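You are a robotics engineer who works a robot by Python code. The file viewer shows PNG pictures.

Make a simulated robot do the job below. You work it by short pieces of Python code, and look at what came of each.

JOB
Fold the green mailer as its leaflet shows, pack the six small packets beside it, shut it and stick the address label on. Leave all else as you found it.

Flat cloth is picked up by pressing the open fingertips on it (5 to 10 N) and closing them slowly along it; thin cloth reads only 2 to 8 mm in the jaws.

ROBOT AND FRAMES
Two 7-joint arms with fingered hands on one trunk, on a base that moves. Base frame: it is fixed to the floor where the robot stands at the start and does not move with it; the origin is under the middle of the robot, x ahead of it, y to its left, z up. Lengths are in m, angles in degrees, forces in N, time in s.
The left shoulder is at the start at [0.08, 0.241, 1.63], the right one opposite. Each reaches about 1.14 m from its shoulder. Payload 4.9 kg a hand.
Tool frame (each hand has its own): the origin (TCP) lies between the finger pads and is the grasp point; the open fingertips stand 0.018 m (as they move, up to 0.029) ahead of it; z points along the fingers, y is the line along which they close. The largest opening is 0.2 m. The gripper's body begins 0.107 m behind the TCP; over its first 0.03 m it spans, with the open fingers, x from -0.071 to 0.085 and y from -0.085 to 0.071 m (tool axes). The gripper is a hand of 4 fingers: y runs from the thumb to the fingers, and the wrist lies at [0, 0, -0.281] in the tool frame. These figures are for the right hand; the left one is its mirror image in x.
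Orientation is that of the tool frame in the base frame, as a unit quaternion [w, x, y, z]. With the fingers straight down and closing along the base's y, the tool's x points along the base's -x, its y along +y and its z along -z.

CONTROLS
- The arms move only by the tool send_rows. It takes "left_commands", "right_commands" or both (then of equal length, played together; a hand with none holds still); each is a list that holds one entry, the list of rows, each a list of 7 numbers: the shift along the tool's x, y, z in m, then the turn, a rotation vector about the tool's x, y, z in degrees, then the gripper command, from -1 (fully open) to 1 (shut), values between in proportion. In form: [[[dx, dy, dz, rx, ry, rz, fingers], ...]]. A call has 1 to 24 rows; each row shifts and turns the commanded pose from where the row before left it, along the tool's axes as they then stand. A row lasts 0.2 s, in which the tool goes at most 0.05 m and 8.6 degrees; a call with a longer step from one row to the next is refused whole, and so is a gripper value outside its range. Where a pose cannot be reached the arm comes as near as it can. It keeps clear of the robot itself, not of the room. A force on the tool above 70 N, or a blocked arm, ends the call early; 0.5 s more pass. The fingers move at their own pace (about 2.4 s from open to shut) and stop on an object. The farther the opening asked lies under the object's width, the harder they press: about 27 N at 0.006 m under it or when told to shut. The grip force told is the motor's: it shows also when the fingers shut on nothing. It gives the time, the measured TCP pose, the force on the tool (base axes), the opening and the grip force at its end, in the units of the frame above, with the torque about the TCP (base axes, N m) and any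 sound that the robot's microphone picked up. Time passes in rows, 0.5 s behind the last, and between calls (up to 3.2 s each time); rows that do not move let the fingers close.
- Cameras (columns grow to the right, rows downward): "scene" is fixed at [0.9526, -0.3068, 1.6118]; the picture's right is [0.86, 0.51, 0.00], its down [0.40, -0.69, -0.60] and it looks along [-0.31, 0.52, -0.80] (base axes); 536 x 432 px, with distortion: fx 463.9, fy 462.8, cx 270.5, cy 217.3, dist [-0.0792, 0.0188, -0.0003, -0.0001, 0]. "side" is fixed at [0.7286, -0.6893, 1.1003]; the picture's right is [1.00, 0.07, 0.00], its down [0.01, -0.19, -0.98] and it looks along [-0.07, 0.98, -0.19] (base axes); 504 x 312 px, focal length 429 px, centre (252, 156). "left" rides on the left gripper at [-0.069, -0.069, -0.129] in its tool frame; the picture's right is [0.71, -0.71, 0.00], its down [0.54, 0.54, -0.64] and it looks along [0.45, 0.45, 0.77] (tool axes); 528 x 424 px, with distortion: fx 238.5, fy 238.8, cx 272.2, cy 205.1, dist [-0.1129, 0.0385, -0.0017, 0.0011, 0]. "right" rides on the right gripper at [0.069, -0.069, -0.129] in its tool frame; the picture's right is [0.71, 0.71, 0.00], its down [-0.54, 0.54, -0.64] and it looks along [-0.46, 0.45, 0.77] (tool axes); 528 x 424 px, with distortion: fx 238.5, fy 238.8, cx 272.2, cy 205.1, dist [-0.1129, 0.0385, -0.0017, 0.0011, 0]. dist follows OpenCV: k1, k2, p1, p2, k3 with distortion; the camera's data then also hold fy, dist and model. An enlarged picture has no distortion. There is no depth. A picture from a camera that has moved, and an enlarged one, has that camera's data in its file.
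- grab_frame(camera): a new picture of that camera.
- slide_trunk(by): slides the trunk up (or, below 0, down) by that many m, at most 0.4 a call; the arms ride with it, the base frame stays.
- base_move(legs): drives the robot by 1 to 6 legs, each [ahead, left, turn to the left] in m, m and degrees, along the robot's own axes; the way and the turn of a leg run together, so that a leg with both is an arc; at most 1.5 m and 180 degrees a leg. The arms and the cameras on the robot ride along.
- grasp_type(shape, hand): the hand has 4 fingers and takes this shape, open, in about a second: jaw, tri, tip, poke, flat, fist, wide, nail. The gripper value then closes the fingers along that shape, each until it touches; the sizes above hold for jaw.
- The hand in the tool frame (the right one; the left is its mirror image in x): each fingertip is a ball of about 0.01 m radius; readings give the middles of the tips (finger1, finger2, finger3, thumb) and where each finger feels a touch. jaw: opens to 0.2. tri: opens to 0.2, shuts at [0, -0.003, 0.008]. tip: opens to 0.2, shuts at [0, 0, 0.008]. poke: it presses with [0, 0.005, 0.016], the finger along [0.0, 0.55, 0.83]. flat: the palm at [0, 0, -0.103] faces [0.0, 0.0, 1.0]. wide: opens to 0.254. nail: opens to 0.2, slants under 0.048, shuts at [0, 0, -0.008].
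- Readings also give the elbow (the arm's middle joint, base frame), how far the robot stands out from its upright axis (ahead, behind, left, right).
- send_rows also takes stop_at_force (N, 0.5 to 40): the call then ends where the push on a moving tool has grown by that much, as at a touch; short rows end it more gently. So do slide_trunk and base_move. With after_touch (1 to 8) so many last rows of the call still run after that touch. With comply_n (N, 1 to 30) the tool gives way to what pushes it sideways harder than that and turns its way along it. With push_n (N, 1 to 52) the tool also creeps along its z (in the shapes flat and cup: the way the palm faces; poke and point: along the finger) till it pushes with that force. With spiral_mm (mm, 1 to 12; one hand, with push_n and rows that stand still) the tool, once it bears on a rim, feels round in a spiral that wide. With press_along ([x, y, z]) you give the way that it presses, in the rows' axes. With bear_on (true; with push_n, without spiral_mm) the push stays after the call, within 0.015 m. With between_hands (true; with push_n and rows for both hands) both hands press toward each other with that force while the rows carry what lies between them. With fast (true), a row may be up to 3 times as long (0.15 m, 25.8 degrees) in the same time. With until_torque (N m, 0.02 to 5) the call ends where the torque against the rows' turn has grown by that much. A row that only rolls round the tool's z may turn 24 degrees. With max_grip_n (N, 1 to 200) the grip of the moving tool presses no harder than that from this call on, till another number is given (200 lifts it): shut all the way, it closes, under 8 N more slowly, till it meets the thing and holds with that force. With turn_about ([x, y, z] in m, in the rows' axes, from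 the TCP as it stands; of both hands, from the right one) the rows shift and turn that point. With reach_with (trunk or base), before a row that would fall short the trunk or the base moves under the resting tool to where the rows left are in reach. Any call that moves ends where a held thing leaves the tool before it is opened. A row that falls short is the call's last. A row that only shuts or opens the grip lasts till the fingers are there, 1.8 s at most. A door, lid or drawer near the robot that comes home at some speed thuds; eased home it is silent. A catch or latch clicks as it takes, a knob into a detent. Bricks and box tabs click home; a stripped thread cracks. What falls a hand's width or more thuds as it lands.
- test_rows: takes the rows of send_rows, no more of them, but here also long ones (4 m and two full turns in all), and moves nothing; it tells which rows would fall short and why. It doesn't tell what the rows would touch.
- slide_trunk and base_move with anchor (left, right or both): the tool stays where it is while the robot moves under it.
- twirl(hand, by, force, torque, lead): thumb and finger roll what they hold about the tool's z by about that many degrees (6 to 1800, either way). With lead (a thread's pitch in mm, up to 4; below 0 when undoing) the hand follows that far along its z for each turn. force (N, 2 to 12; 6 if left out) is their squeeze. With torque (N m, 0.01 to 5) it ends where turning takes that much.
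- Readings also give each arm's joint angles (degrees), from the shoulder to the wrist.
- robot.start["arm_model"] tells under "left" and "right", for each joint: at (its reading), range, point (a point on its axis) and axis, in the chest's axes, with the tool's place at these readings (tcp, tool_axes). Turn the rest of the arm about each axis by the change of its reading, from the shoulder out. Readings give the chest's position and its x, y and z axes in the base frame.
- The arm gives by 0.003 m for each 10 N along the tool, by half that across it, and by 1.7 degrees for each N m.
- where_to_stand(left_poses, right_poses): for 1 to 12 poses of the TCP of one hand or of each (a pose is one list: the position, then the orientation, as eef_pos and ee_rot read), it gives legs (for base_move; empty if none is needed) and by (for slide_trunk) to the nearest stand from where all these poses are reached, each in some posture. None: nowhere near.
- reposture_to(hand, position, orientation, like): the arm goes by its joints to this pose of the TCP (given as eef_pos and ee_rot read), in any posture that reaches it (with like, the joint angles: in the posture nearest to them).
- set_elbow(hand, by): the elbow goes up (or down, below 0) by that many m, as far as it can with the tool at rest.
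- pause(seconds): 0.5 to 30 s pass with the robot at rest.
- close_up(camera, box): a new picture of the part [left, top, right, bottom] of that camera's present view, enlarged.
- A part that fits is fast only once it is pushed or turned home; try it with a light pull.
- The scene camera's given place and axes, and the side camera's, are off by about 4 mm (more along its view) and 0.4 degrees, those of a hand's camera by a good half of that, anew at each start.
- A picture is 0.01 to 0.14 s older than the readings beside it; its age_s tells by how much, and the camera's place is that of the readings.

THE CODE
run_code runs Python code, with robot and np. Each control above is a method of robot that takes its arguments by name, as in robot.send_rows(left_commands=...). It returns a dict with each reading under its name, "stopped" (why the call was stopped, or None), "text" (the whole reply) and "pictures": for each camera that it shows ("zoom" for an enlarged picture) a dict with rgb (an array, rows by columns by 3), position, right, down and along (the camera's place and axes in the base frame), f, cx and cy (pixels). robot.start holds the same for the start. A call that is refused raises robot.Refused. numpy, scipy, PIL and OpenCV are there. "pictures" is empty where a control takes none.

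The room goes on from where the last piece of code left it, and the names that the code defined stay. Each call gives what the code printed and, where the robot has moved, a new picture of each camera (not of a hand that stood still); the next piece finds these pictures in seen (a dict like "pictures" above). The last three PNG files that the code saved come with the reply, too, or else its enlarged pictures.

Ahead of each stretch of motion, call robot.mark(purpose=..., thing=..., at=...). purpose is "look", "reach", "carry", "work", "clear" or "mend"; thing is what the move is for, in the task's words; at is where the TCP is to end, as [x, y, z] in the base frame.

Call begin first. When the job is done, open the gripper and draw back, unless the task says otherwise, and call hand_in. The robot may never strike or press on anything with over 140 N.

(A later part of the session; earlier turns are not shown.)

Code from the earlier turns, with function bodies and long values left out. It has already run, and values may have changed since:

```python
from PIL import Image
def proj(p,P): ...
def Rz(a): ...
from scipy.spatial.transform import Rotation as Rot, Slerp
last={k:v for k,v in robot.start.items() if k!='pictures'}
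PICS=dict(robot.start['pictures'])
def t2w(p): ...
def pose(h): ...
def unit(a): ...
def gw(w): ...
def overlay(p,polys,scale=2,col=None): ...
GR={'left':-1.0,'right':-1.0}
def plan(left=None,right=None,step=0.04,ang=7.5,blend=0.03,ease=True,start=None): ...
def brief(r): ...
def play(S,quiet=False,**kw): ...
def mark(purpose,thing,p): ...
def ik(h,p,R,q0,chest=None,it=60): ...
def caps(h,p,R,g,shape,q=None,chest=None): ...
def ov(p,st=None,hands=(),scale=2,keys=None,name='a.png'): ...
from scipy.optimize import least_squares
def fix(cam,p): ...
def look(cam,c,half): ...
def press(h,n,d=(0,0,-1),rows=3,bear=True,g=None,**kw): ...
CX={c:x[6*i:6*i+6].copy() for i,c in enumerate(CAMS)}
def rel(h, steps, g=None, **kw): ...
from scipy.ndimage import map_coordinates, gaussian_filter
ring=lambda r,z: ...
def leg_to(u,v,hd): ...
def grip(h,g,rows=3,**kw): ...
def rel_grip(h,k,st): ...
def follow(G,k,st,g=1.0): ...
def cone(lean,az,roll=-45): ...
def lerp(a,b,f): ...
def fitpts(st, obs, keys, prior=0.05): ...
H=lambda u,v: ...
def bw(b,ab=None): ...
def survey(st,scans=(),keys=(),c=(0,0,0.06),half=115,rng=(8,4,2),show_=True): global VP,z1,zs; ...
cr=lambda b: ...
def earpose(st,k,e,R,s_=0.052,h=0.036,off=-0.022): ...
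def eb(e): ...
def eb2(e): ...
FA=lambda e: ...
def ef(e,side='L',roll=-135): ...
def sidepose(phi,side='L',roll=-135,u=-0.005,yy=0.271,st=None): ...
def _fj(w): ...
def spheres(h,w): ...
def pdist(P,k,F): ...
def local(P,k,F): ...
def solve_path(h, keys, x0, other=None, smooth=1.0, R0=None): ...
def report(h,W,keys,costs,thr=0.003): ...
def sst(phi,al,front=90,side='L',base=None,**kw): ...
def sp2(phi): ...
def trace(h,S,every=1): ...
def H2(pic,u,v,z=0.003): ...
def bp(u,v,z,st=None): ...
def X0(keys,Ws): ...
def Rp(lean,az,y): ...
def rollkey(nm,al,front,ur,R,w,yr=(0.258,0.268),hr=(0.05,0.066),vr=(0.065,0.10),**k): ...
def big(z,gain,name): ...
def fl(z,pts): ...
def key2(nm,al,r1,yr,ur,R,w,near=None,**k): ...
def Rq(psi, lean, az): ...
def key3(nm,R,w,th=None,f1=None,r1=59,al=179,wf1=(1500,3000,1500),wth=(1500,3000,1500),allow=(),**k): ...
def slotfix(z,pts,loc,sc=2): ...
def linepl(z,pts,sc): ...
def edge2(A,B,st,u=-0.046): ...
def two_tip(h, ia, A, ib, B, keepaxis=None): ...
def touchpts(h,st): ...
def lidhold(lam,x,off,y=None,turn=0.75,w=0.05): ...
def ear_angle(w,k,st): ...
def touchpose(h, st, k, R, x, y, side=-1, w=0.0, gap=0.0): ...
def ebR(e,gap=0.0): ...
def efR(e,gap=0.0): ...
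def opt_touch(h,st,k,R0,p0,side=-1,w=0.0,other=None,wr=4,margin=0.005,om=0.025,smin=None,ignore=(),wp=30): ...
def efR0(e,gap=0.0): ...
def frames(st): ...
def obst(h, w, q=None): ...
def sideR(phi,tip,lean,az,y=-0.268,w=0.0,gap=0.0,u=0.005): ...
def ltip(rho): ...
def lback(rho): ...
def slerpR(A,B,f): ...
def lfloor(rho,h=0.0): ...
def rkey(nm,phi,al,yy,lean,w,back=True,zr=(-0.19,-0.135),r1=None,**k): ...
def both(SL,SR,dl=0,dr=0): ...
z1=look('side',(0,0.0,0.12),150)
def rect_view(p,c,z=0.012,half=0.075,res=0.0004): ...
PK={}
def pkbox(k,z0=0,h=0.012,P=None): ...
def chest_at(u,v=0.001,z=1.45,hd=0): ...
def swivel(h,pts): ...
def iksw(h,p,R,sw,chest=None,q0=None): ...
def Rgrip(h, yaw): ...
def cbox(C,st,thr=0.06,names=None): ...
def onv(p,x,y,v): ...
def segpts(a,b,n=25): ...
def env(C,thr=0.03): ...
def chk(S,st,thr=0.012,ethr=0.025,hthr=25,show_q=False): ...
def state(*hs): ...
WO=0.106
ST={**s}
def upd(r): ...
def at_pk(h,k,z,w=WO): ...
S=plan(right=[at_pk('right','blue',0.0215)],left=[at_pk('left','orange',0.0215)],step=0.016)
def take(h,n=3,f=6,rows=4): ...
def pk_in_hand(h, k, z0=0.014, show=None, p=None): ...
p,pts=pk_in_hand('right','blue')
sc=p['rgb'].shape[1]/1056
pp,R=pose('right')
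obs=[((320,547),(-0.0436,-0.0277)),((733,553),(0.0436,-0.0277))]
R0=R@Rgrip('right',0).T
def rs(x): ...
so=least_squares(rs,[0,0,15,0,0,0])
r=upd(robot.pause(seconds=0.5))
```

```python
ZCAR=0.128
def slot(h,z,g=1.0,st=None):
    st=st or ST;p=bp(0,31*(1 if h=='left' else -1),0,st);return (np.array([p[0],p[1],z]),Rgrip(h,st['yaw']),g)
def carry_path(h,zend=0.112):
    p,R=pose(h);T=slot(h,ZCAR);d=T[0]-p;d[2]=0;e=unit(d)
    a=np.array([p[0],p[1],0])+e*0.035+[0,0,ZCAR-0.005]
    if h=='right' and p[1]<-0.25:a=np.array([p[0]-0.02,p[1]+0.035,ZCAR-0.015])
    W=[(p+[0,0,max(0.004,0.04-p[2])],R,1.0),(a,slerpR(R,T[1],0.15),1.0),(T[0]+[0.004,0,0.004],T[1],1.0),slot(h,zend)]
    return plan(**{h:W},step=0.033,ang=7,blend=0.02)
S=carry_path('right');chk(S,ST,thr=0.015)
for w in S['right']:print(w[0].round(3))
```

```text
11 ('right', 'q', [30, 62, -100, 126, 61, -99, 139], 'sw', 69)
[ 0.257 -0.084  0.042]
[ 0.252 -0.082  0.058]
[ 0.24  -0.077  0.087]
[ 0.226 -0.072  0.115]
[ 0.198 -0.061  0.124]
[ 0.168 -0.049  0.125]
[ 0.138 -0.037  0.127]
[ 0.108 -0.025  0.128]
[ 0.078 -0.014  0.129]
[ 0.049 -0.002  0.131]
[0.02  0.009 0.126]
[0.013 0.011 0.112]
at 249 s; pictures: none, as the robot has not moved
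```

```python
r=play(S);state('right')
s=survey(ST,keys=('x','y','yaw','back','front'),c=(0.0,0.04,0.08),half=100,show_=False)
ov(VP[3],s,name='a.png');ov(z1,s,name='b.png')
q=last['right_joint angles']
for z in(0.07,0.029):
    w=slot('right',z,gw(0.09),s);q,e=ik('right',w[0],w[1],q);print(z,cbox(caps('right',*w,'jaw',q),s,0.012),cbox(caps('right',*w,'jaw',q),s,0.06,('fore',)))
```

```text
t 252.0 stopped: None | left_touch: [[-0.0629, 0.0003, 0.0197], [0.0003, 0.0637, 0.0206], -, -] | right_touch: [[0.0435, 0.0036, 0.0178], [0.0037, 0.0421, 0.0186], [-0.0424, -0.0034, 0.0177], [-0.0056, -0.0458, 0.0178]] | right joints allow a turn about the tool's z of: [40.0, -330.0]
right [0.0126 0.0125 0.1119] w 0.0732 F [0.1, -0.1, -1.1] gf 6.0 q [29.6, 61.9, -101.0, 127.0, 60.6, -98.7, 140.5] sw 70 [[0.0435, 0.0036, 0.0178], [0.0037, 0.0421, 0.0186], [-0.0424, -0.0034, 0.0177], [-0.0056, -0.0458, 0.0178]]
{'x': 11.9, 'y': 40.8, 'yaw': 2.4, 'back': 86.7, 'front': 88.1} n 860 med 0.76
0.07 {'f3p:lid': 10, 'f3m:lid': 12, 'thp:lid': 10, 'thm:lid': 12} {'fore:tuck': 52}
0.029 {'f1d:base': 8, 'f1t:base': 8, 'f2d:base': 8, 'f2t:base': 8, 'f3d:base': 8, 'f3t:base': 8, 'thd:base': 8, 'tht:base': 8, 'f1p:front': 5, 'f1m:front': 7, 'f2p:front': 5, 'f2m:front': 7, 'f3p:back': 7, 'f3m:back': 9, 'thp:back': 7, 'thm:back': 9, 'f3p:lid': 7, 'f3m:lid': 9, 'thp:lid': 7, 'thm:lid': 9, 'f2p:eFR': 10, 'f2m:eFR': 12, 'f3p:eBR': 10, 'f3m:eBR': 12, 'f2p:sR': 12, 'f3p:sR': 12, 'f2p:rR': 5, 'f2m:rR': 7, 'f3p:rR': 5, 'f3m:rR': 7, 'f2p:iR': 5, 'f2m:iR': 7, 'f3p:iR': 5, 'f3m:iR': 7} {'fore:tuck': 39}
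at 252 s; pictures: scene, right, side, a.png, b.png
```

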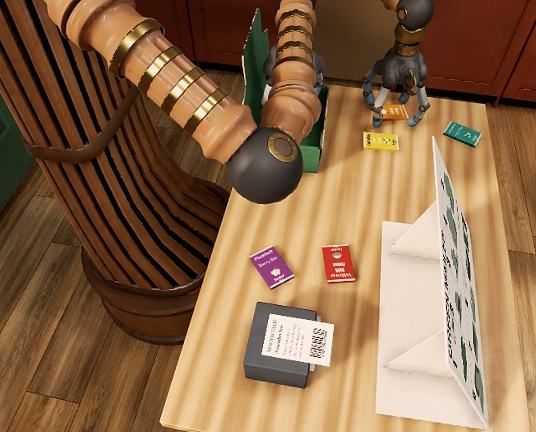

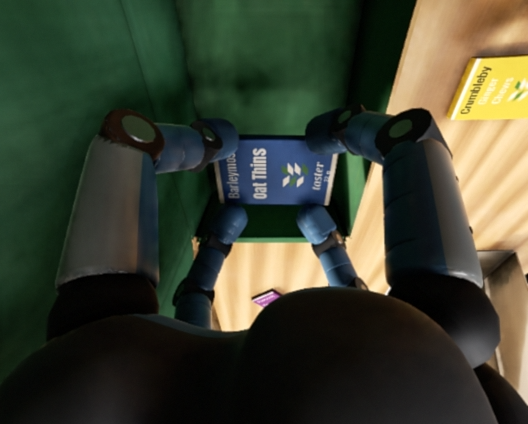

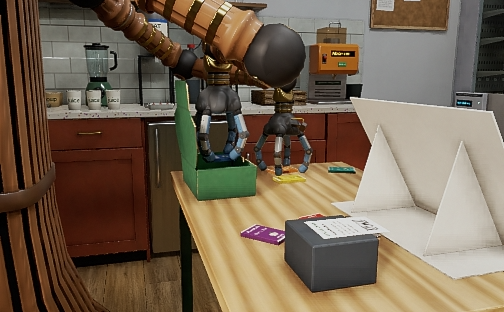

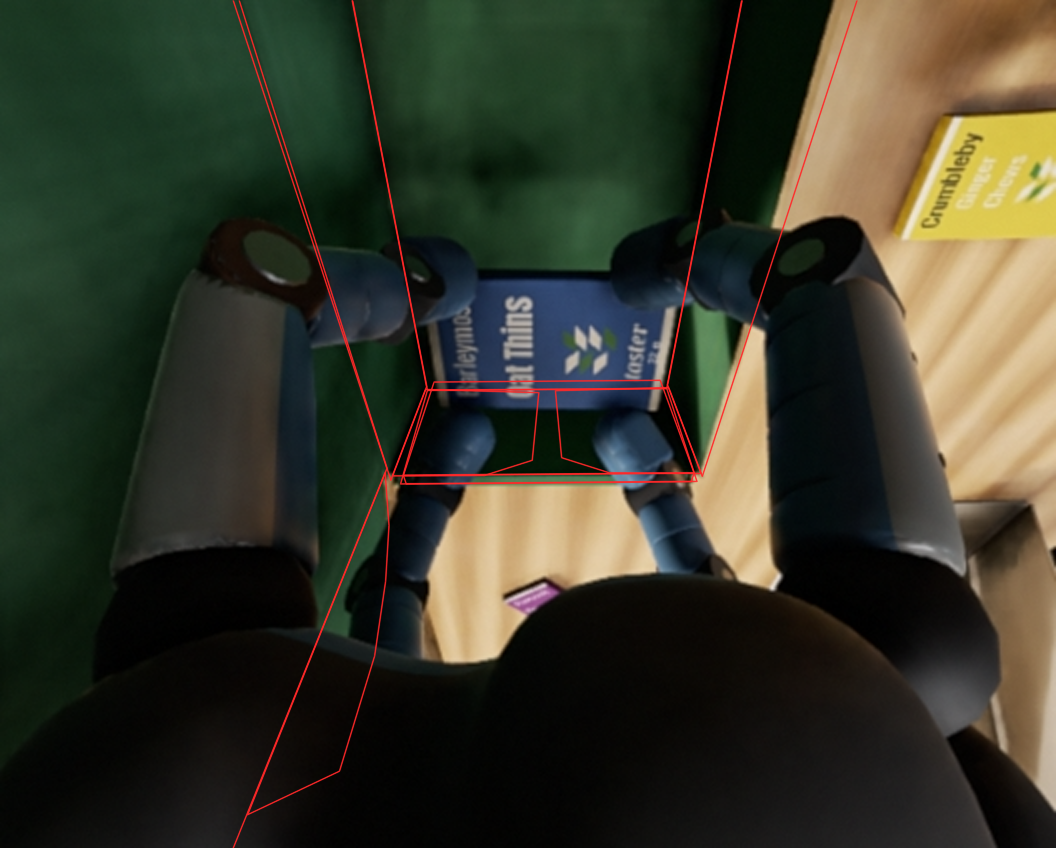

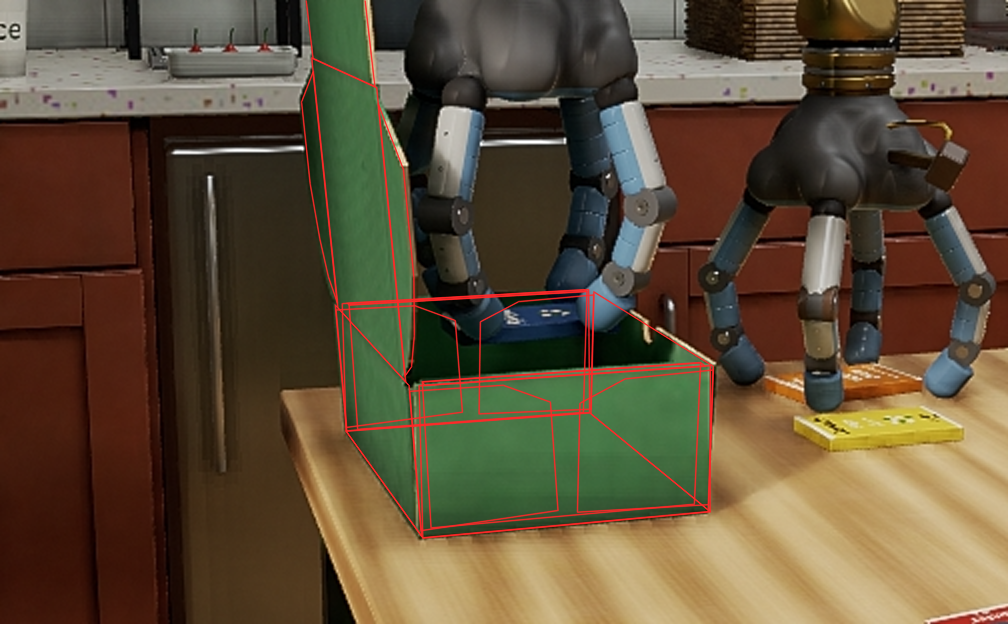

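```python
ST={**s};ST['x']=0.0112
def set_down(h,z,wrel=0.09,fast=0.05):
    p,R=pose(h)
    if p[2]>max(fast,z+0.008)+0.005:
        r=play(plan(**{h:[slot(h,max(fast,z+0.008))]},step=0.022),quiet=True)
        if r.get('stopped'):return r
    r=play(plan(**{h:[slot(h,z)]},step=0.008,ease=False),stop_at_force=2.5);state(h)
    return r
r=set_down('right',0.0275)
big(look('right',pose('right')[0]-[0,0,0.015],170),1.6,'a.png')
```

```text
t 255.2 stopped: stopped in row 3 (right hand): the force on the tool changed by as much as was asked; the commanded pose now lies on the row's line, as far along as the tool got | left_touch: [[-0.0624, 0.0015, 0.0203], -, -, -] | right_touch: [[0.0425, 0.003, 0.018], [0.0034, 0.0422, 0.0182], [-0.0429, -0.0039, 0.0178], [-0.0038, -0.0449, 0.0172]] | right joints allow a turn about the tool's z of: [60.0, -340.0] | stopped in row 3 (right hand): the force on the tool changed by as much as was asked; the commanded pose now lies on the row's line, as far along as the tool got
right [0.0107 0.0096 0.0286] w 0.0734 F [0.1, 0.3, 2.3] gf 5.4 q [32.1, 57.9, -109.2, 121.2, 52.9, -92.2, 136.6] sw 70 [[0.0425, 0.003, 0.018], [0.0034, 0.0422, 0.0182], [-0.0429, -0.0039, 0.0178], [-0.0038, -0.0449, 0.0172]]
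at 255 s; pictures: scene, right, side, a.png
```

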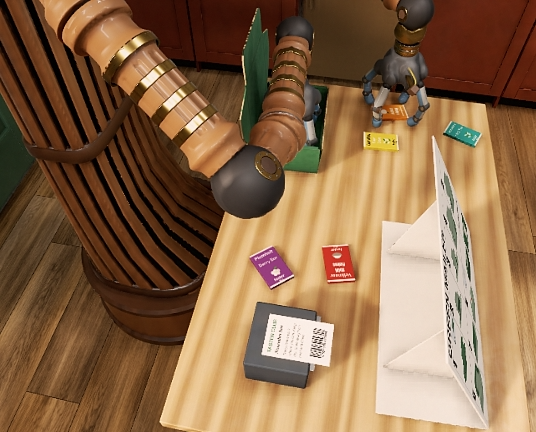

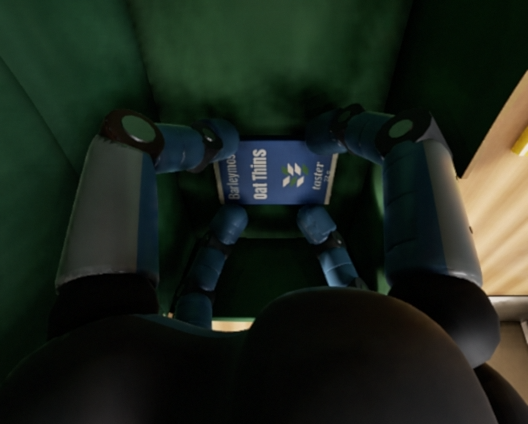

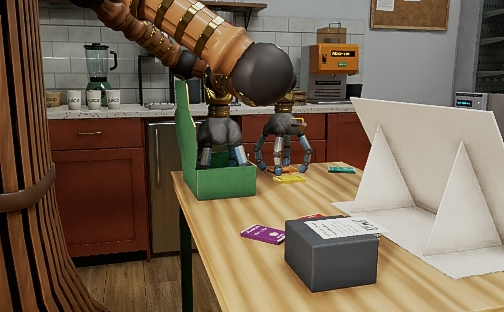

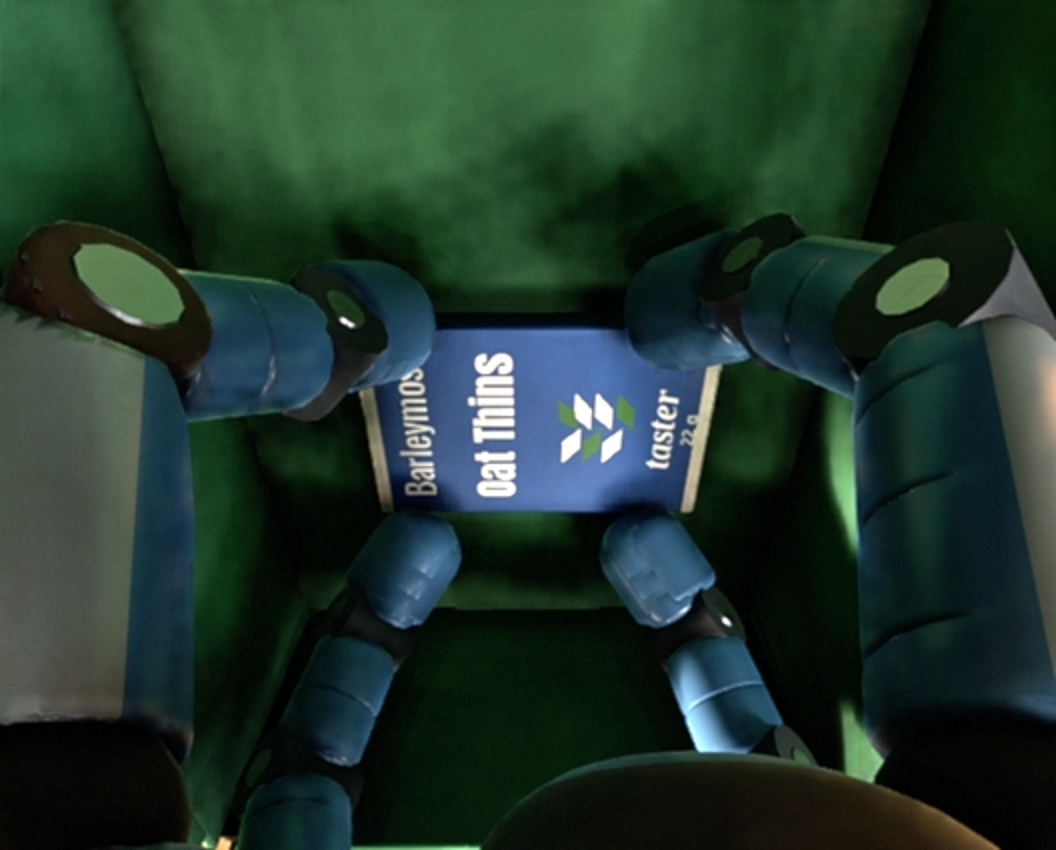

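```python
def exit_path(h,nxt,zh=0.042,wrel=0.088,hold=3):
    p,R=pose(h);g=gw(wrel);T=at_pk(h,nxt,zh);d=T[0]-p;d[2]=0;e=unit(d)
    top=np.array([p[0]+0.003,p[1],0.116])
    far=np.array([T[0][0],T[0][1],0.10])-e*0.04
    out=p+e*min(0.16,np.linalg.norm(d)*0.6);out[2]=0.122
    if h=='right':out=np.array([max(out[0],0.06),out[1],out[2]])
    W=[(top,R,g),(out,slerpR(R,T[1],0.3),g),(far,slerpR(R,T[1],0.92),gw(WO)),T]
    S=plan(**{h:W},step=0.04,ang=7.5,blend=0.015,start={h:(p,R,g)})
    S[h]=[(a,b,(g if abs(c-g)<0.04 else c)) for a,b,c in S[h]]
    S[h]=[(p,R,GR[h])]+[(p,R,g)]*hold+S[h][1:]
    return S
SR=exit_path('right','red')
p,R=pose('left')
SL=carry_path('left');SL['left']=[(p,R,GR['left'])]+[(p,R,1.0)]*8+SL['left'][1:]
S=both(SL,SR);print(len(SL['left']),len(SR['right']))
S2={h:[(a,b,(gw(0.075) if c==1 else c)) for a,b,c in v] for h,v in S.items()}
chk(S2,ST,thr=0.006,hthr=40)
for a,b in zip(S['right'],S['left']):print(a[0].round(3),round(a[2],2),b[0].round(3),b[2])
```

```text
26 20
1 ('right', {'f3p:back': 5, 'thp:back': 5, 'f3p:lid': 5, 'thp:lid': 5})
2 ('right', {'f3p:back': 5, 'thp:back': 5, 'f3p:lid': 5, 'thp:lid': 5})
3 ('right', {'f3p:back': 5, 'thp:back': 5, 'f3p:lid': 5, 'thp:lid': 5})
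25 ('left', 'q', [45, 61, -104, 133, 59, -100, 137], 'sw', 69) ('right', 'q', [69, 57, -99, 110, 56, -94, 163], 'sw', 66)
[0.011 0.01  0.029] 1.0 [0.26  0.186 0.02 ] -0.05999999999999983
[0.011 0.01  0.029] 0.12 [0.26  0.186 0.02 ] 1.0
[0.011 0.01  0.029] 0.12 [0.26  0.186 0.02 ] 1.0
[0.011 0.01  0.029] 0.12 [0.26  0.186 0.02 ] 1.0
[0.011 0.01  0.047] 0.12 [0.26  0.186 0.02 ] 1.0
[0.013 0.01  0.085] 0.12 [0.26  0.186 0.02 ] 1.0
[ 0.019 -0.002  0.116] 0.12 [0.26  0.186 0.02 ] 1.0
[ 0.034 -0.036  0.118] 0.12 [0.26  0.186 0.02 ] 1.0
[ 0.05  -0.07   0.119] 0.12 [0.26  0.186 0.02 ] 1.0
[ 0.065 -0.105  0.121] 0.12 [0.26  0.186 0.022] 0.03589569763214223
[ 0.08  -0.138  0.121] 0.12 [0.26  0.186 0.026] 0.22768709289642644
[ 0.091 -0.161  0.118] 0.12 [0.26  0.186 0.029] 0.41947848816071026
[ 0.101 -0.183  0.115] 0.06 [0.26  0.186 0.033] 0.6112698834249941
[ 0.111 -0.205  0.112] 0.04 [0.26  0.186 0.036] 0.8030612786892779
[ 0.122 -0.227  0.109] 0.01 [0.259 0.185 0.044] 0.9948526739535624
[ 0.132 -0.249  0.105] -0.02 [0.248 0.18  0.073] 1.0
[ 0.142 -0.271  0.102] -0.04 [0.236 0.175 0.102] 1.0
[ 0.153 -0.293  0.089] -0.06 [0.217 0.166 0.123] 1.0
[ 0.162 -0.312  0.058] -0.06 [0.188 0.152 0.125] 1.0
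[ 0.167 -0.322  0.042] -0.06 [0.159 0.139 0.126] 1.0
[ 0.167 -0.322  0.042] -0.06 [0.13  0.126 0.127] 1.0
[ 0.167 -0.322  0.042] -0.06 [0.102 0.112 0.128] 1.0
[ 0.167 -0.322  0.042] -0.06 [0.073 0.099 0.13 ] 1.0
[ 0.167 -0.322  0.042] -0.06 [0.044 0.086 0.131] 1.0
[ 0.167 -0.322  0.042] -0.06 [0.017 0.074 0.126] 1.0
[ 0.167 -0.322  0.042] -0.06 [0.01  0.072 0.112] 1.0
at 255 s; pictures: none, as the robot has not moved
```

```python
def carry_path(h,zend=0.112,wait=0):
    p,R=pose(h);T=slot(h,ZCAR);d=T[0]-p;d[2]=0;e=unit(d)
    a=np.array([p[0],p[1],0])+e*0.035+[0,0,ZCAR-0.005]
    if h=='right' and p[1]<-0.25:a=np.array([p[0]-0.015,p[1]+0.04,ZCAR-0.015])
    W=[(p+[0,0,max(0.004,0.04-p[2])],R,1.0),(a,slerpR(R,T[1],0.12),1.0),(T[0]+[0.006,0,0.004],T[1],1.0),slot(h,zend)]
    S=plan(**{h:W},step=0.033,ang=7,blend=0.02,start={h:(p,R,1.0)})
    S[h]=[(p,R,GR[h])]+[(p,R,1.0)]*wait+[(p+[0,0,0.006],R,1.0)]+[(a+[0,0,0.003*(i==0)],b,1.0) for i,(a,b,c) in enumerate(S[h][1:])]
    return S
def fixg(S,h,g0,g1):
    S[h]=[S[h][0]]+[(a,b,(g0 if abs(c-g0)<0.03 else g1)) for a,b,c in S[h][1:]];return S
SR=fixg(exit_path('right','red'),'right',gw(0.088),gw(WO));SL=carry_path('left',wait=8)
S=both(SL,SR);print(len(SL['left']),len(SR['right']))
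S2={h:[(a,b,(gw(0.075) if c==1 else c)) for a,b,c in v] for h,v in S.items()}
chk(S2,ST,thr=0.004,hthr=40)
mark('carry','orange packet (right hand lets go of the blue one and goes to the red one)',slot('left',0.035)[0])
r=play(S,max_grip_n=6);state();print(last['left_fingertips'])
zr=look('right',(*PK['red']['c'],0),130)
Image.fromarray(overlay(zr,pkbox('red',h=0.008),2,col=(255,40,40))).save('a.png')
big(look('left',pose('left')[0]-[0,0,0.015],200),1.4,'b.png')
```

```text
22 20
21 ('left', 'q', [45, 61, -104, 133, 59, -100, 137], 'sw', 69) ('right', 'q', [69, 57, -99, 110, 56, -94, 163], 'sw', 66)
t 261.6 stopped: None | left_touch: [[-0.0431, 0.0029, 0.018], [-0.0042, 0.0432, 0.0171], [0.0428, -0.005, 0.0187], [0.0053, -0.047, 0.0174]] | left joints allow a turn about the tool's z of: [340.0, -40.0] | right joints allow a turn about the tool's z of: [30.0, -350.0]
left [0.0086 0.0702 0.1115] w 0.0776 F [0.2, 0.0, 0.2] gf 5.5 q [43.6, 64.1, -106.0, 133.5, 60.7, -97.0, 138.9] sw 73 [[-0.0431, 0.0029, 0.018], [-0.0042, 0.0432, 0.0171], [0.0428, -0.005, 0.0187], [0.0053, -0.047, 0.0174]]
right [ 0.1688 -0.3215  0.0394] w 0.1065 F [0.0, 0.0, 0.7] gf 0.1 q [69.6, 56.5, -99.0, 110.1, 55.7, -93.5, 162.4] sw 67 None
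[[-0.0448, -0.0018, 0.0072], [0.0008, 0.045, 0.0071], [0.0459, 0.0013, 0.007], [-0.0001, -0.045, 0.0058]]
at 262 s; pictures: scene, right, left, side, a.png, b.png
```

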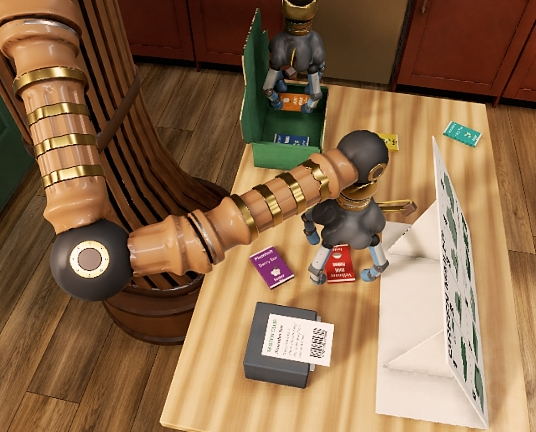

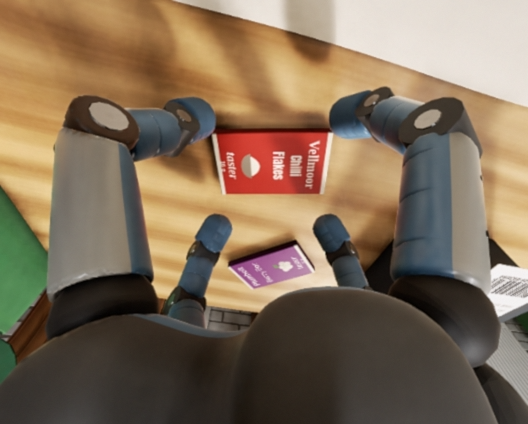

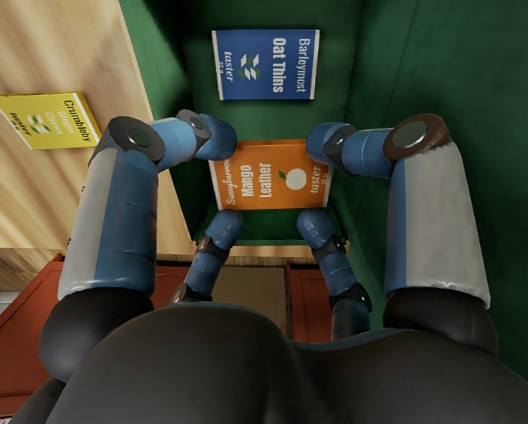

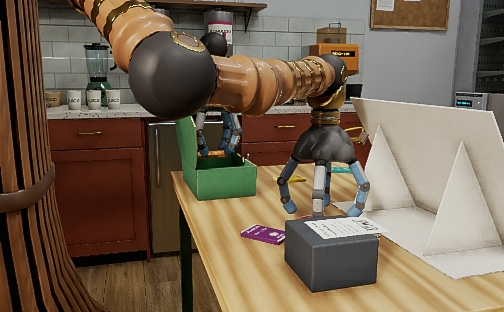

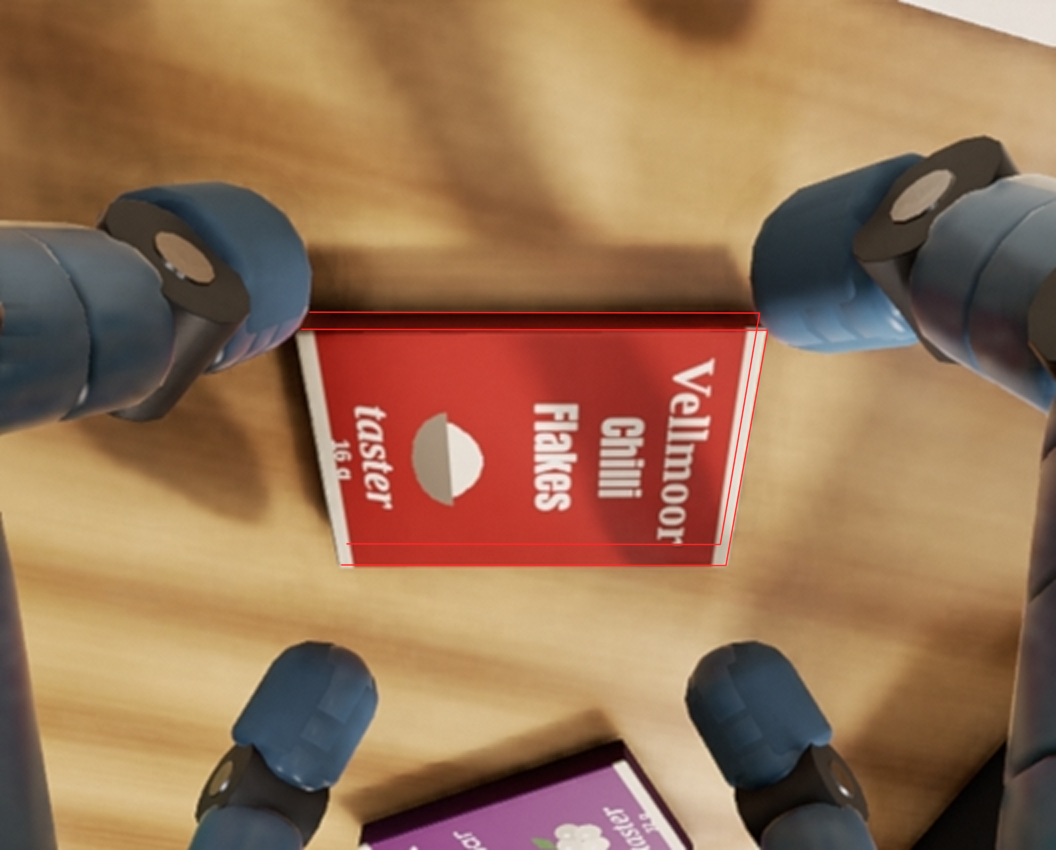

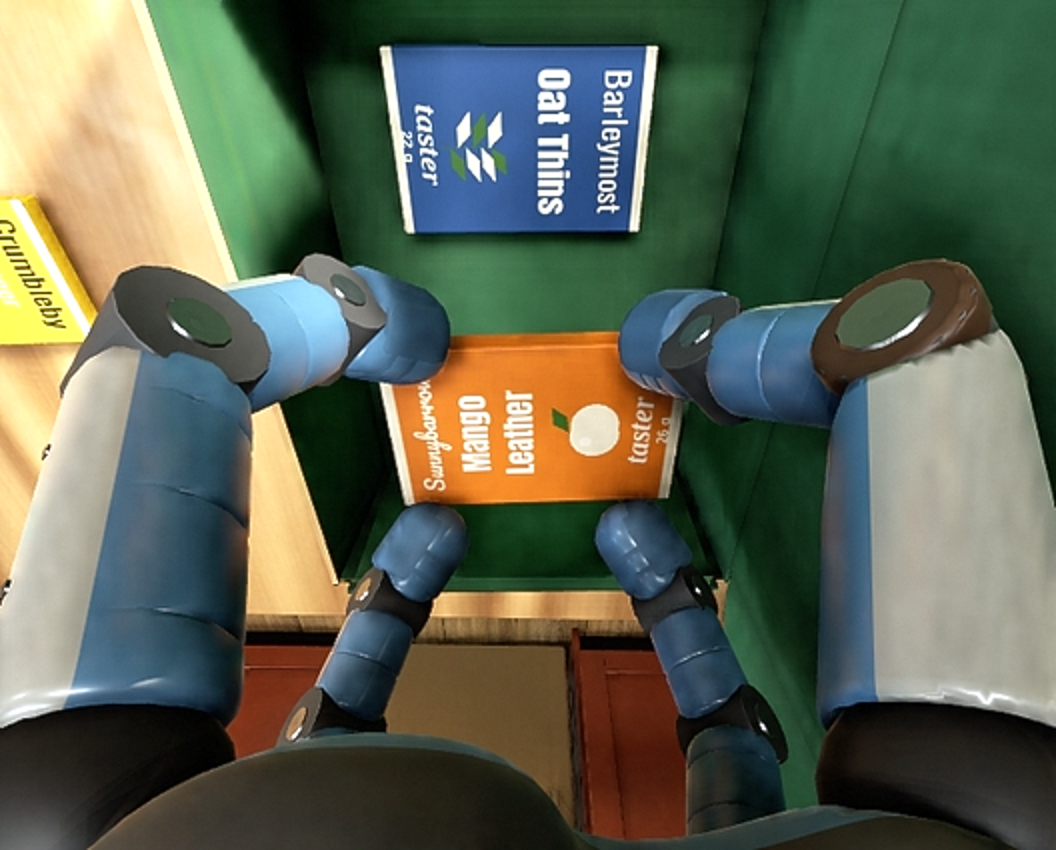

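```python
s=survey(ST,keys=('x','y','yaw'),c=(0.0,0.04,0.08),half=100,show_=False)
def down_both(hb,hp,k,z):
    # hb lowers into the box, hp lowers around packet k
    r=play(plan(**{hb:[slot(hb,max(0.05,z+0.008))],hp:[at_pk(hp,k,0.0225)]},step=0.022),quiet=True)
    if r.get('stopped'):return r
    r=play(plan(**{hb:[slot(hb,z)]},step=0.008,ease=False),stop_at_force=2.5,quiet=True)
    r=press(hp,3,rows=2,bear=False);state();return r
assert abs(s['x']-ST['x'])<0.003 and abs(s['y']-ST['y'])<0.003
r=down_both('left','right','red',0.0345)
big(look('left',pose('left')[0]-[0,0,0.015],200),1.4,'b.png')
```

```text
{'x': 11.8, 'y': 42.9, 'yaw': 2.4} n 821 med 0.86
t 264.7 stopped: None | left_mean force: [0.18, -0.07, -0.2] | left_touch: [[-0.0431, 0.0035, 0.0172], [-0.0045, 0.0429, 0.0169], [0.0435, -0.0053, 0.0173], [0.0057, -0.0469, 0.0168]] | right_mean force: [-0.1, 0.27, 0.11] | right joints allow a turn about the tool's z of: [40.0, -350.0]
left [0.0097 0.0702 0.0352] w 0.0776 F [-0.6, 0.9, 0.4] gf 6.0 q [45.2, 60.8, -114.1, 127.7, 52.7, -90.8, 136.1] sw 73 [[-0.0431, 0.0035, 0.0172], [-0.0045, 0.0429, 0.0169], [0.0435, -0.0053, 0.0173], [0.0057, -0.0469, 0.0168]]
right [ 0.1659 -0.322   0.0217] w 0.1065 F [-0.8, -0.7, 0.0] gf 0.0 q [70.0, 55.4, -100.1, 109.0, 54.3, -92.5, 162.1] sw 66 None
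at 265 s; pictures: scene, right, left, side, b.png
```

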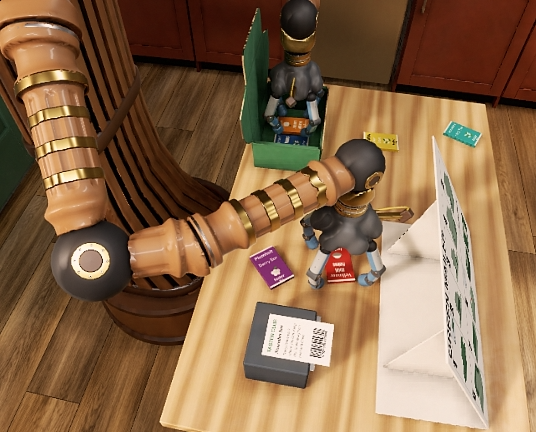

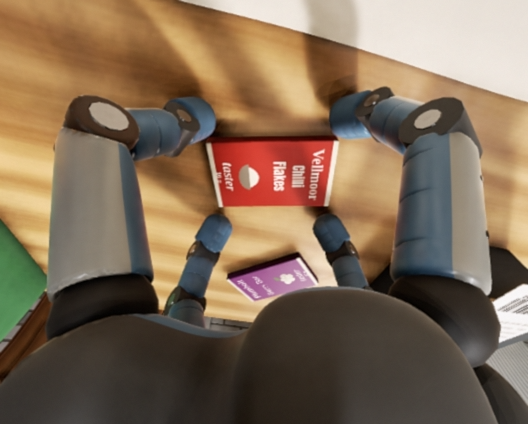

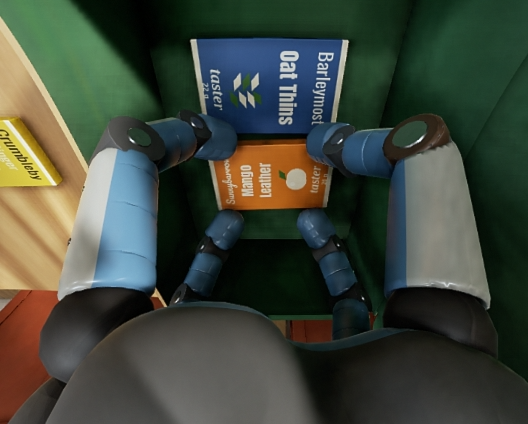

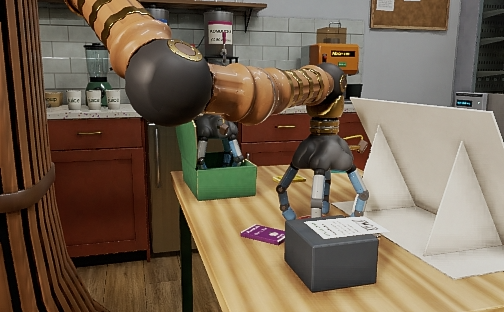

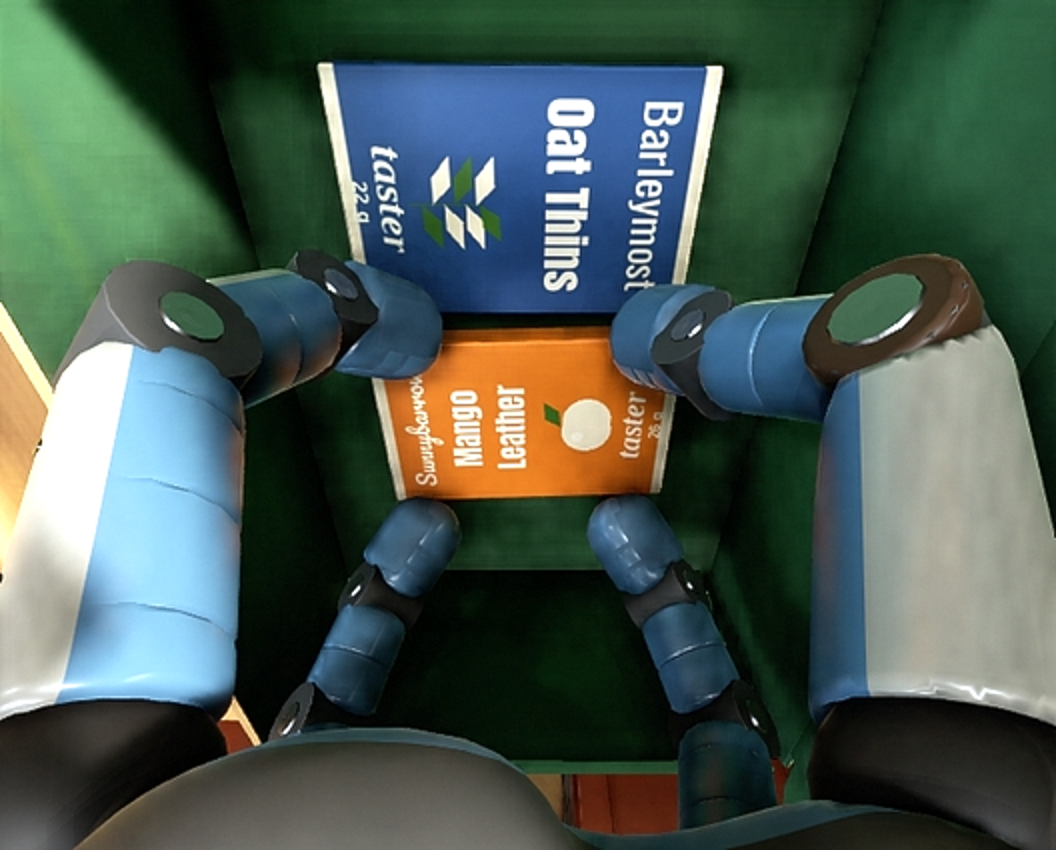

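```python
def touch_table(h,dz=0.001):
    g=GR[h];r=upd(robot.send_rows(**{h+'_commands':[[[0,0,dz,0,0,0,g]]+[[0,0,0,0,0,0,g]]*2]},push_n=3));state(h);print(last[h+'_mean force']);return r
def swap(hb,hp,nxt,thr=0.004,go=True,wait=8):
    SB=fixg(exit_path(hb,nxt),hb,gw(0.09),gw(WO));SP=carry_path(hp,wait=wait)
    S=both(*((SB,SP) if hb=='left' else (SP,SB)));print(len(SB[hb]),len(SP[hp]))
    chk({h:[(a,b,(gw(0.076) if c==1 else c)) for a,b,c in v] for h,v in S.items()},ST,thr=thr,hthr=40)
    return S
r=touch_table('right')
S=swap('left','right','yellow')
for a,b in zip(S['right'],S['left']):print(a[0].round(3),round(a[2],2),b[0].round(3),round(b[2],2))
```

```text
right [ 0.1661 -0.3229  0.0198] w 0.1065 F [-0.6, -0.9, 3.3] gf 0.1 q [70.1, 55.3, -100.3, 109.0, 53.9, -92.4, 162.0] sw 66 [[0.063, 0.0013, 0.0189], [0.0, 0.0629, 0.0192], None, None]
[0.43, -0.39, 2.53]
14 25
0 ('right', {'leaf': (22, 'f1d')})
24 ('left', 'q', [32, 65, -97, 94, 65, -85, 113], 'sw', 76) ('right', 'q', [30, 62, -100, 126, 61, -99, 139], 'sw', 69)
[ 0.166 -0.323  0.02 ] -0.06 [0.01  0.07  0.035] 1.0
[ 0.166 -0.323  0.02 ] 1.0 [0.01  0.07  0.035] 0.1
[ 0.166 -0.323  0.02 ] 1.0 [0.01  0.07  0.035] 0.1
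[ 0.166 -0.323  0.02 ] 1.0 [0.01  0.07  0.035] 0.1
[ 0.166 -0.323  0.02 ] 1.0 [0.01  0.07  0.054] 0.1
[ 0.166 -0.323  0.02 ] 1.0 [0.012 0.07  0.091] 0.1
[ 0.166 -0.323  0.02 ] 1.0 [0.03  0.07  0.117] 0.1
[ 0.166 -0.323  0.02 ] 1.0 [0.068 0.069 0.118] 0.1
[ 0.166 -0.323  0.02 ] 1.0 [0.105 0.068 0.12 ] 0.1
[ 0.166 -0.323  0.026] 1.0 [0.142 0.067 0.121] 0.1
[ 0.166 -0.321  0.039] 1.0 [0.177 0.066 0.109] -0.06
[ 0.161 -0.31   0.064] 1.0 [0.207 0.065 0.088] -0.06
[ 0.156 -0.295  0.092] 1.0 [0.229 0.064 0.057] -0.06
[ 0.147 -0.274  0.112] 1.0 [0.239 0.064 0.042] -0.06
[ 0.135 -0.246  0.115] 1.0 [0.239 0.064 0.042] -0.06
[ 0.122 -0.218  0.117] 1.0 [0.239 0.064 0.042] -0.06
[ 0.109 -0.189  0.119] 1.0 [0.239 0.064 0.042] -0.06
[ 0.096 -0.161  0.121] 1.0 [0.239 0.064 0.042] -0.06
[ 0.083 -0.132  0.123] 1.0 [0.239 0.064 0.042] -0.06
[ 0.07  -0.103  0.125] 1.0 [0.239 0.064 0.042] -0.06
[ 0.057 -0.075  0.126] 1.0 [0.239 0.064 0.042] -0.06
[ 0.044 -0.046  0.128] 1.0 [0.239 0.064 0.042] -0.06
[ 0.031 -0.018  0.13 ] 1.0 [0.239 0.064 0.042] -0.06
[0.018 0.006 0.126] 1.0 [0.239 0.064 0.042] -0.06
[0.013 0.01  0.112] 1.0 [0.239 0.064 0.042] -0.06
at 265 s; pictures: scene, side
```

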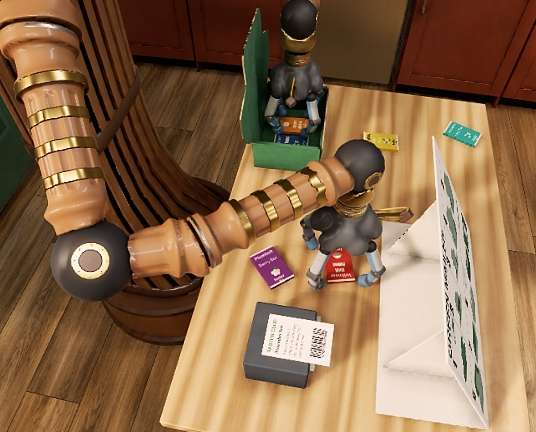

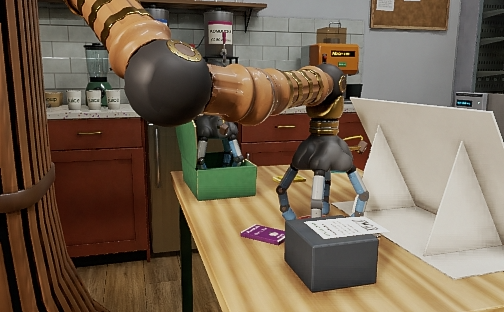

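```python
S=swap('left','right','yellow',thr=0.012,wait=7)
mark('carry','red packet (left hand lets go of the orange one and goes to the yellow one)',slot('right',0.037)[0])
r=play(S,max_grip_n=6);state()
zl=look('left',(*PK['yellow']['c'],0),130)
Image.fromarray(overlay(zl,pkbox('yellow',h=0.008),2,col=(255,40,40))).save('a.png')
big(look('right',pose('right')[0]-[0,0,0.04],200),1.6,'b.png')
s=survey(ST,keys=('x','y','yaw'),c=(0.0,0.04,0.08),half=100,show_=False)
```

```text
14 24
0 ('left', {'f1p:front': 7, 'f2p:front': 8, 'f1m:front': 9, 'f3p:back': 9}) ('right', {'leaf': (22, 'f1d')})
1 ('left', {'f1p:front': 6, 'f2p:front': 6, 'f3p:lid': 7, 'thp:lid': 7})
2 ('left', {'f1p:front': 6, 'f2p:front': 6, 'f3p:lid': 7, 'thp:lid': 7})
3 ('left', {'f1p:front': 6, 'f2p:front': 6, 'f3p:lid': 7, 'thp:lid': 7})
4 ('left', {'f3p:lid': 9, 'thp:lid': 9, 'f1m:front': 10, 'f2m:front': 11})
23 ('left', 'q', [32, 65, -97, 94, 65, -85, 113], 'sw', 76) ('right', 'q', [30, 62, -100, 126, 61, -99, 139], 'sw', 69)
t 272.1 stopped: None | right_touch: [[0.0444, 0.0034, 0.0178], [0.0035, 0.0419, 0.0182], [-0.0419, -0.0043, 0.018], [-0.0068, -0.0454, 0.0187]] | left joints allow a turn about the tool's z of: [290.0, -90.0] | right joints allow a turn about the tool's z of: [40.0, -330.0]
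left [0.2394 0.0634 0.0406] w 0.1062 F [0.4, 0.5, -0.7] gf 0.1 q [32.1, 65.0, -97.4, 94.9, 64.0, -85.4, 114.4] sw 76 None
right [0.012  0.0104 0.1107] w 0.0747 F [-0.3, -0.2, -0.5] gf 6.1 q [30.2, 61.5, -100.8, 127.0, 60.6, -99.0, 139.8] sw 69 [[0.0444, 0.0034, 0.0178], [0.0035, 0.0419, 0.0182], [-0.0419, -0.0043, 0.018], [-0.0068, -0.0454, 0.0187]]
{'x': 12.0, 'y': 41.5, 'yaw': 2.4} n 848 med 0.72
at 272 s; pictures: scene, right, left, side, a.png, b.png
```

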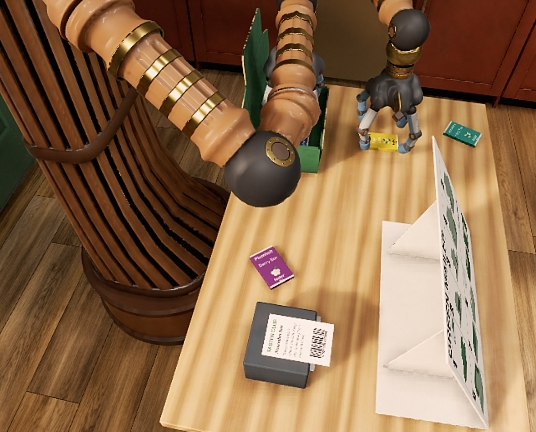

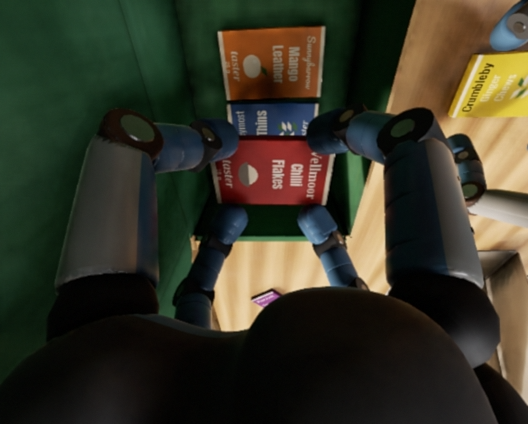

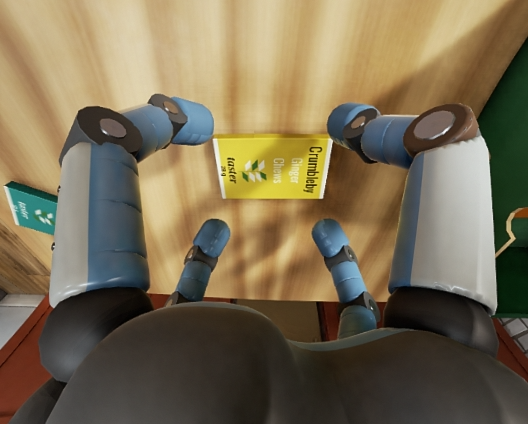

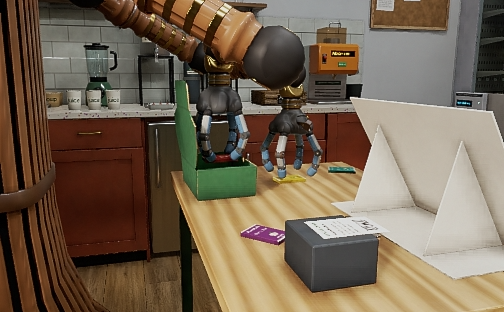

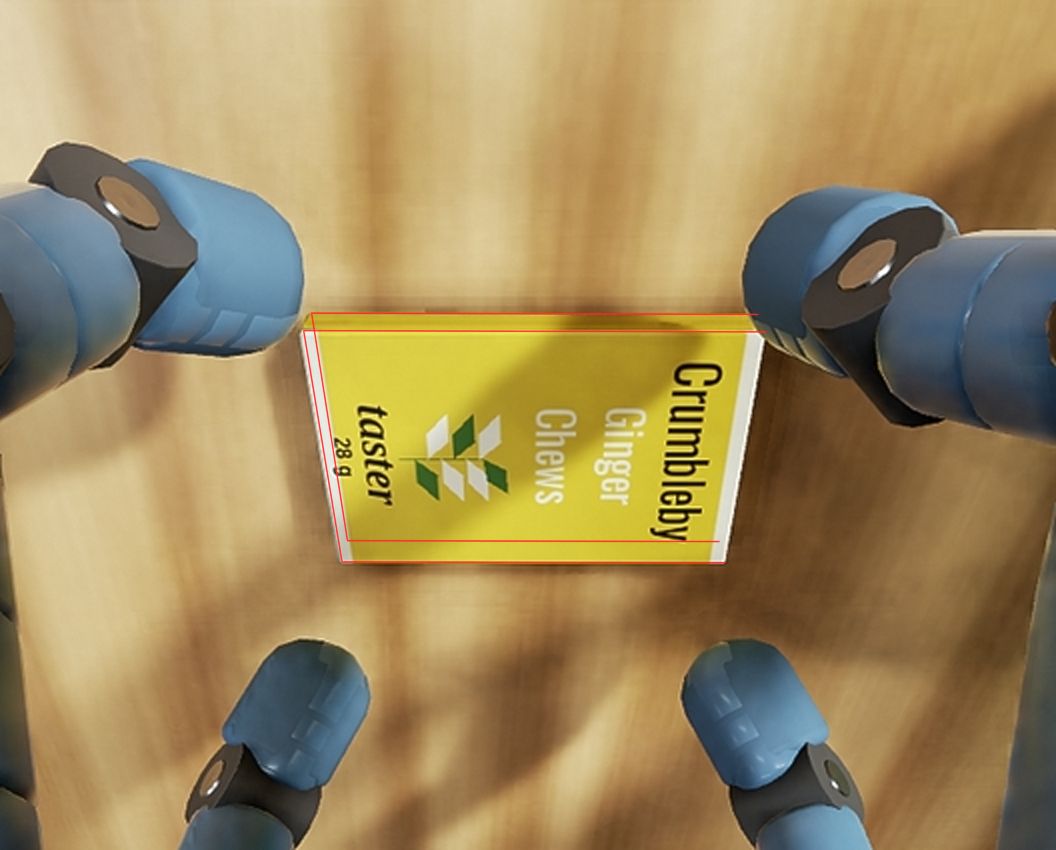

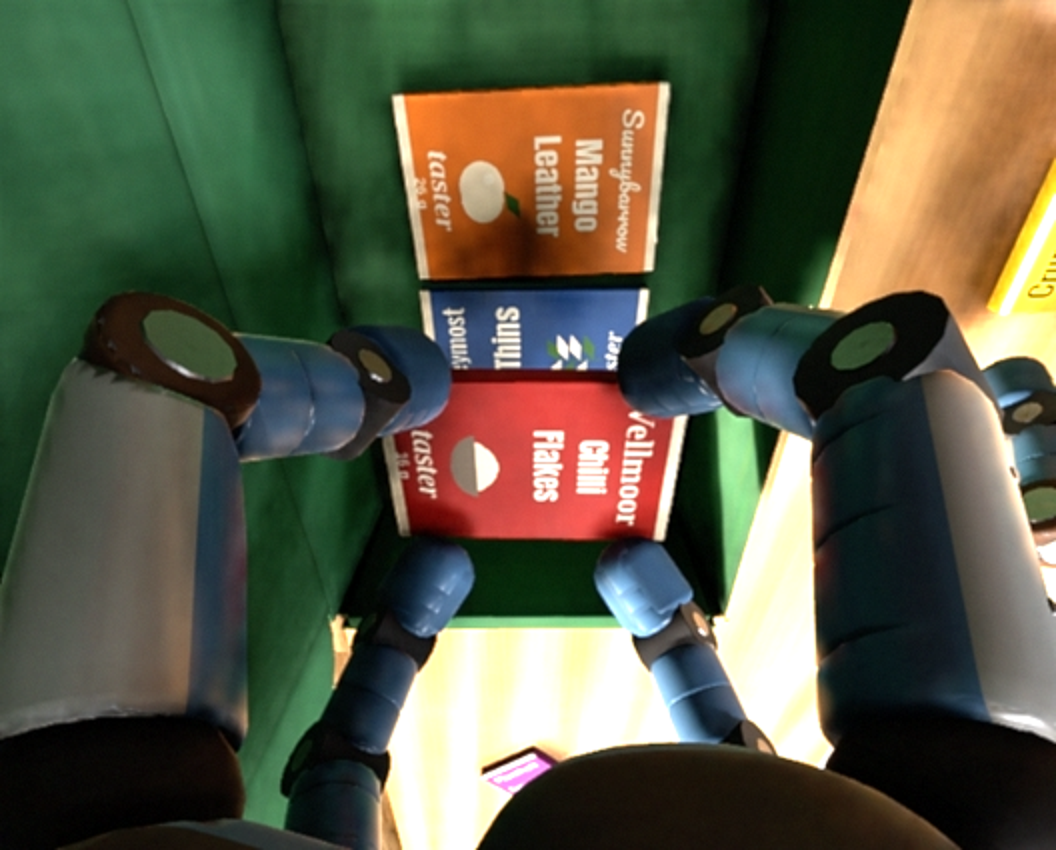

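```python
ST['x']=0.0115;ST['y']=0.0415
def down_both(hb,hp,k,z):
    r=play(plan(**{hb:[slot(hb,max(0.05,z+0.008))],hp:[at_pk(hp,k,0.0225)]},step=0.022),quiet=True)
    if r.get('stopped'):return r
    r=play(plan(**{hb:[slot(hb,z)]},step=0.008,ease=False),stop_at_force=2.5,quiet=True)
    state(hb);return touch_table(hp,0.0015)
r=down_both('right','left','yellow',0.0365)
S=swap('right','left','purple',thr=0.006,wait=7)
big(look('right',pose('right')[0]-[0,0,0.015],200),1.6,'b.png')
```

```text
right [0.0128 0.0109 0.0368] w 0.0746 F [-0.9, 0.5, 1.7] gf 5.8 q [31.7, 58.0, -108.0, 121.6, 53.7, -93.0, 136.7] sw 69 [[0.0432, 0.0031, 0.0175], [0.0041, 0.0419, 0.0179], [-0.0423, -0.0042, 0.0184], [-0.005, -0.0446, 0.0172]]
left [0.2402 0.0637 0.0206] w 0.1062 F [-0.5, 0.0, 0.9] gf 0.1 q [31.9, 63.6, -98.3, 93.1, 62.7, -84.0, 113.6] sw 76 [None, None, [0.0632, -0.0001, 0.0191], None]
[0.54, -0.14, -0.11]
17 20
16 ('right', {'disp': (14, 'f2m')})
17 ('right', {'disp': (14, 'f2m')})
18 ('right', {'disp': (14, 'f2m')})
19 ('left', 'q', [44, 64, -105, 133, 61, -97, 139], 'sw', 72) ('right', {'disp': (14, 'f2m')}) ('right', 'q', [87, 64, -114, 128, 55, -89, 140], 'sw', 76)
at 275 s; pictures: scene, right, left, side, b.png
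```

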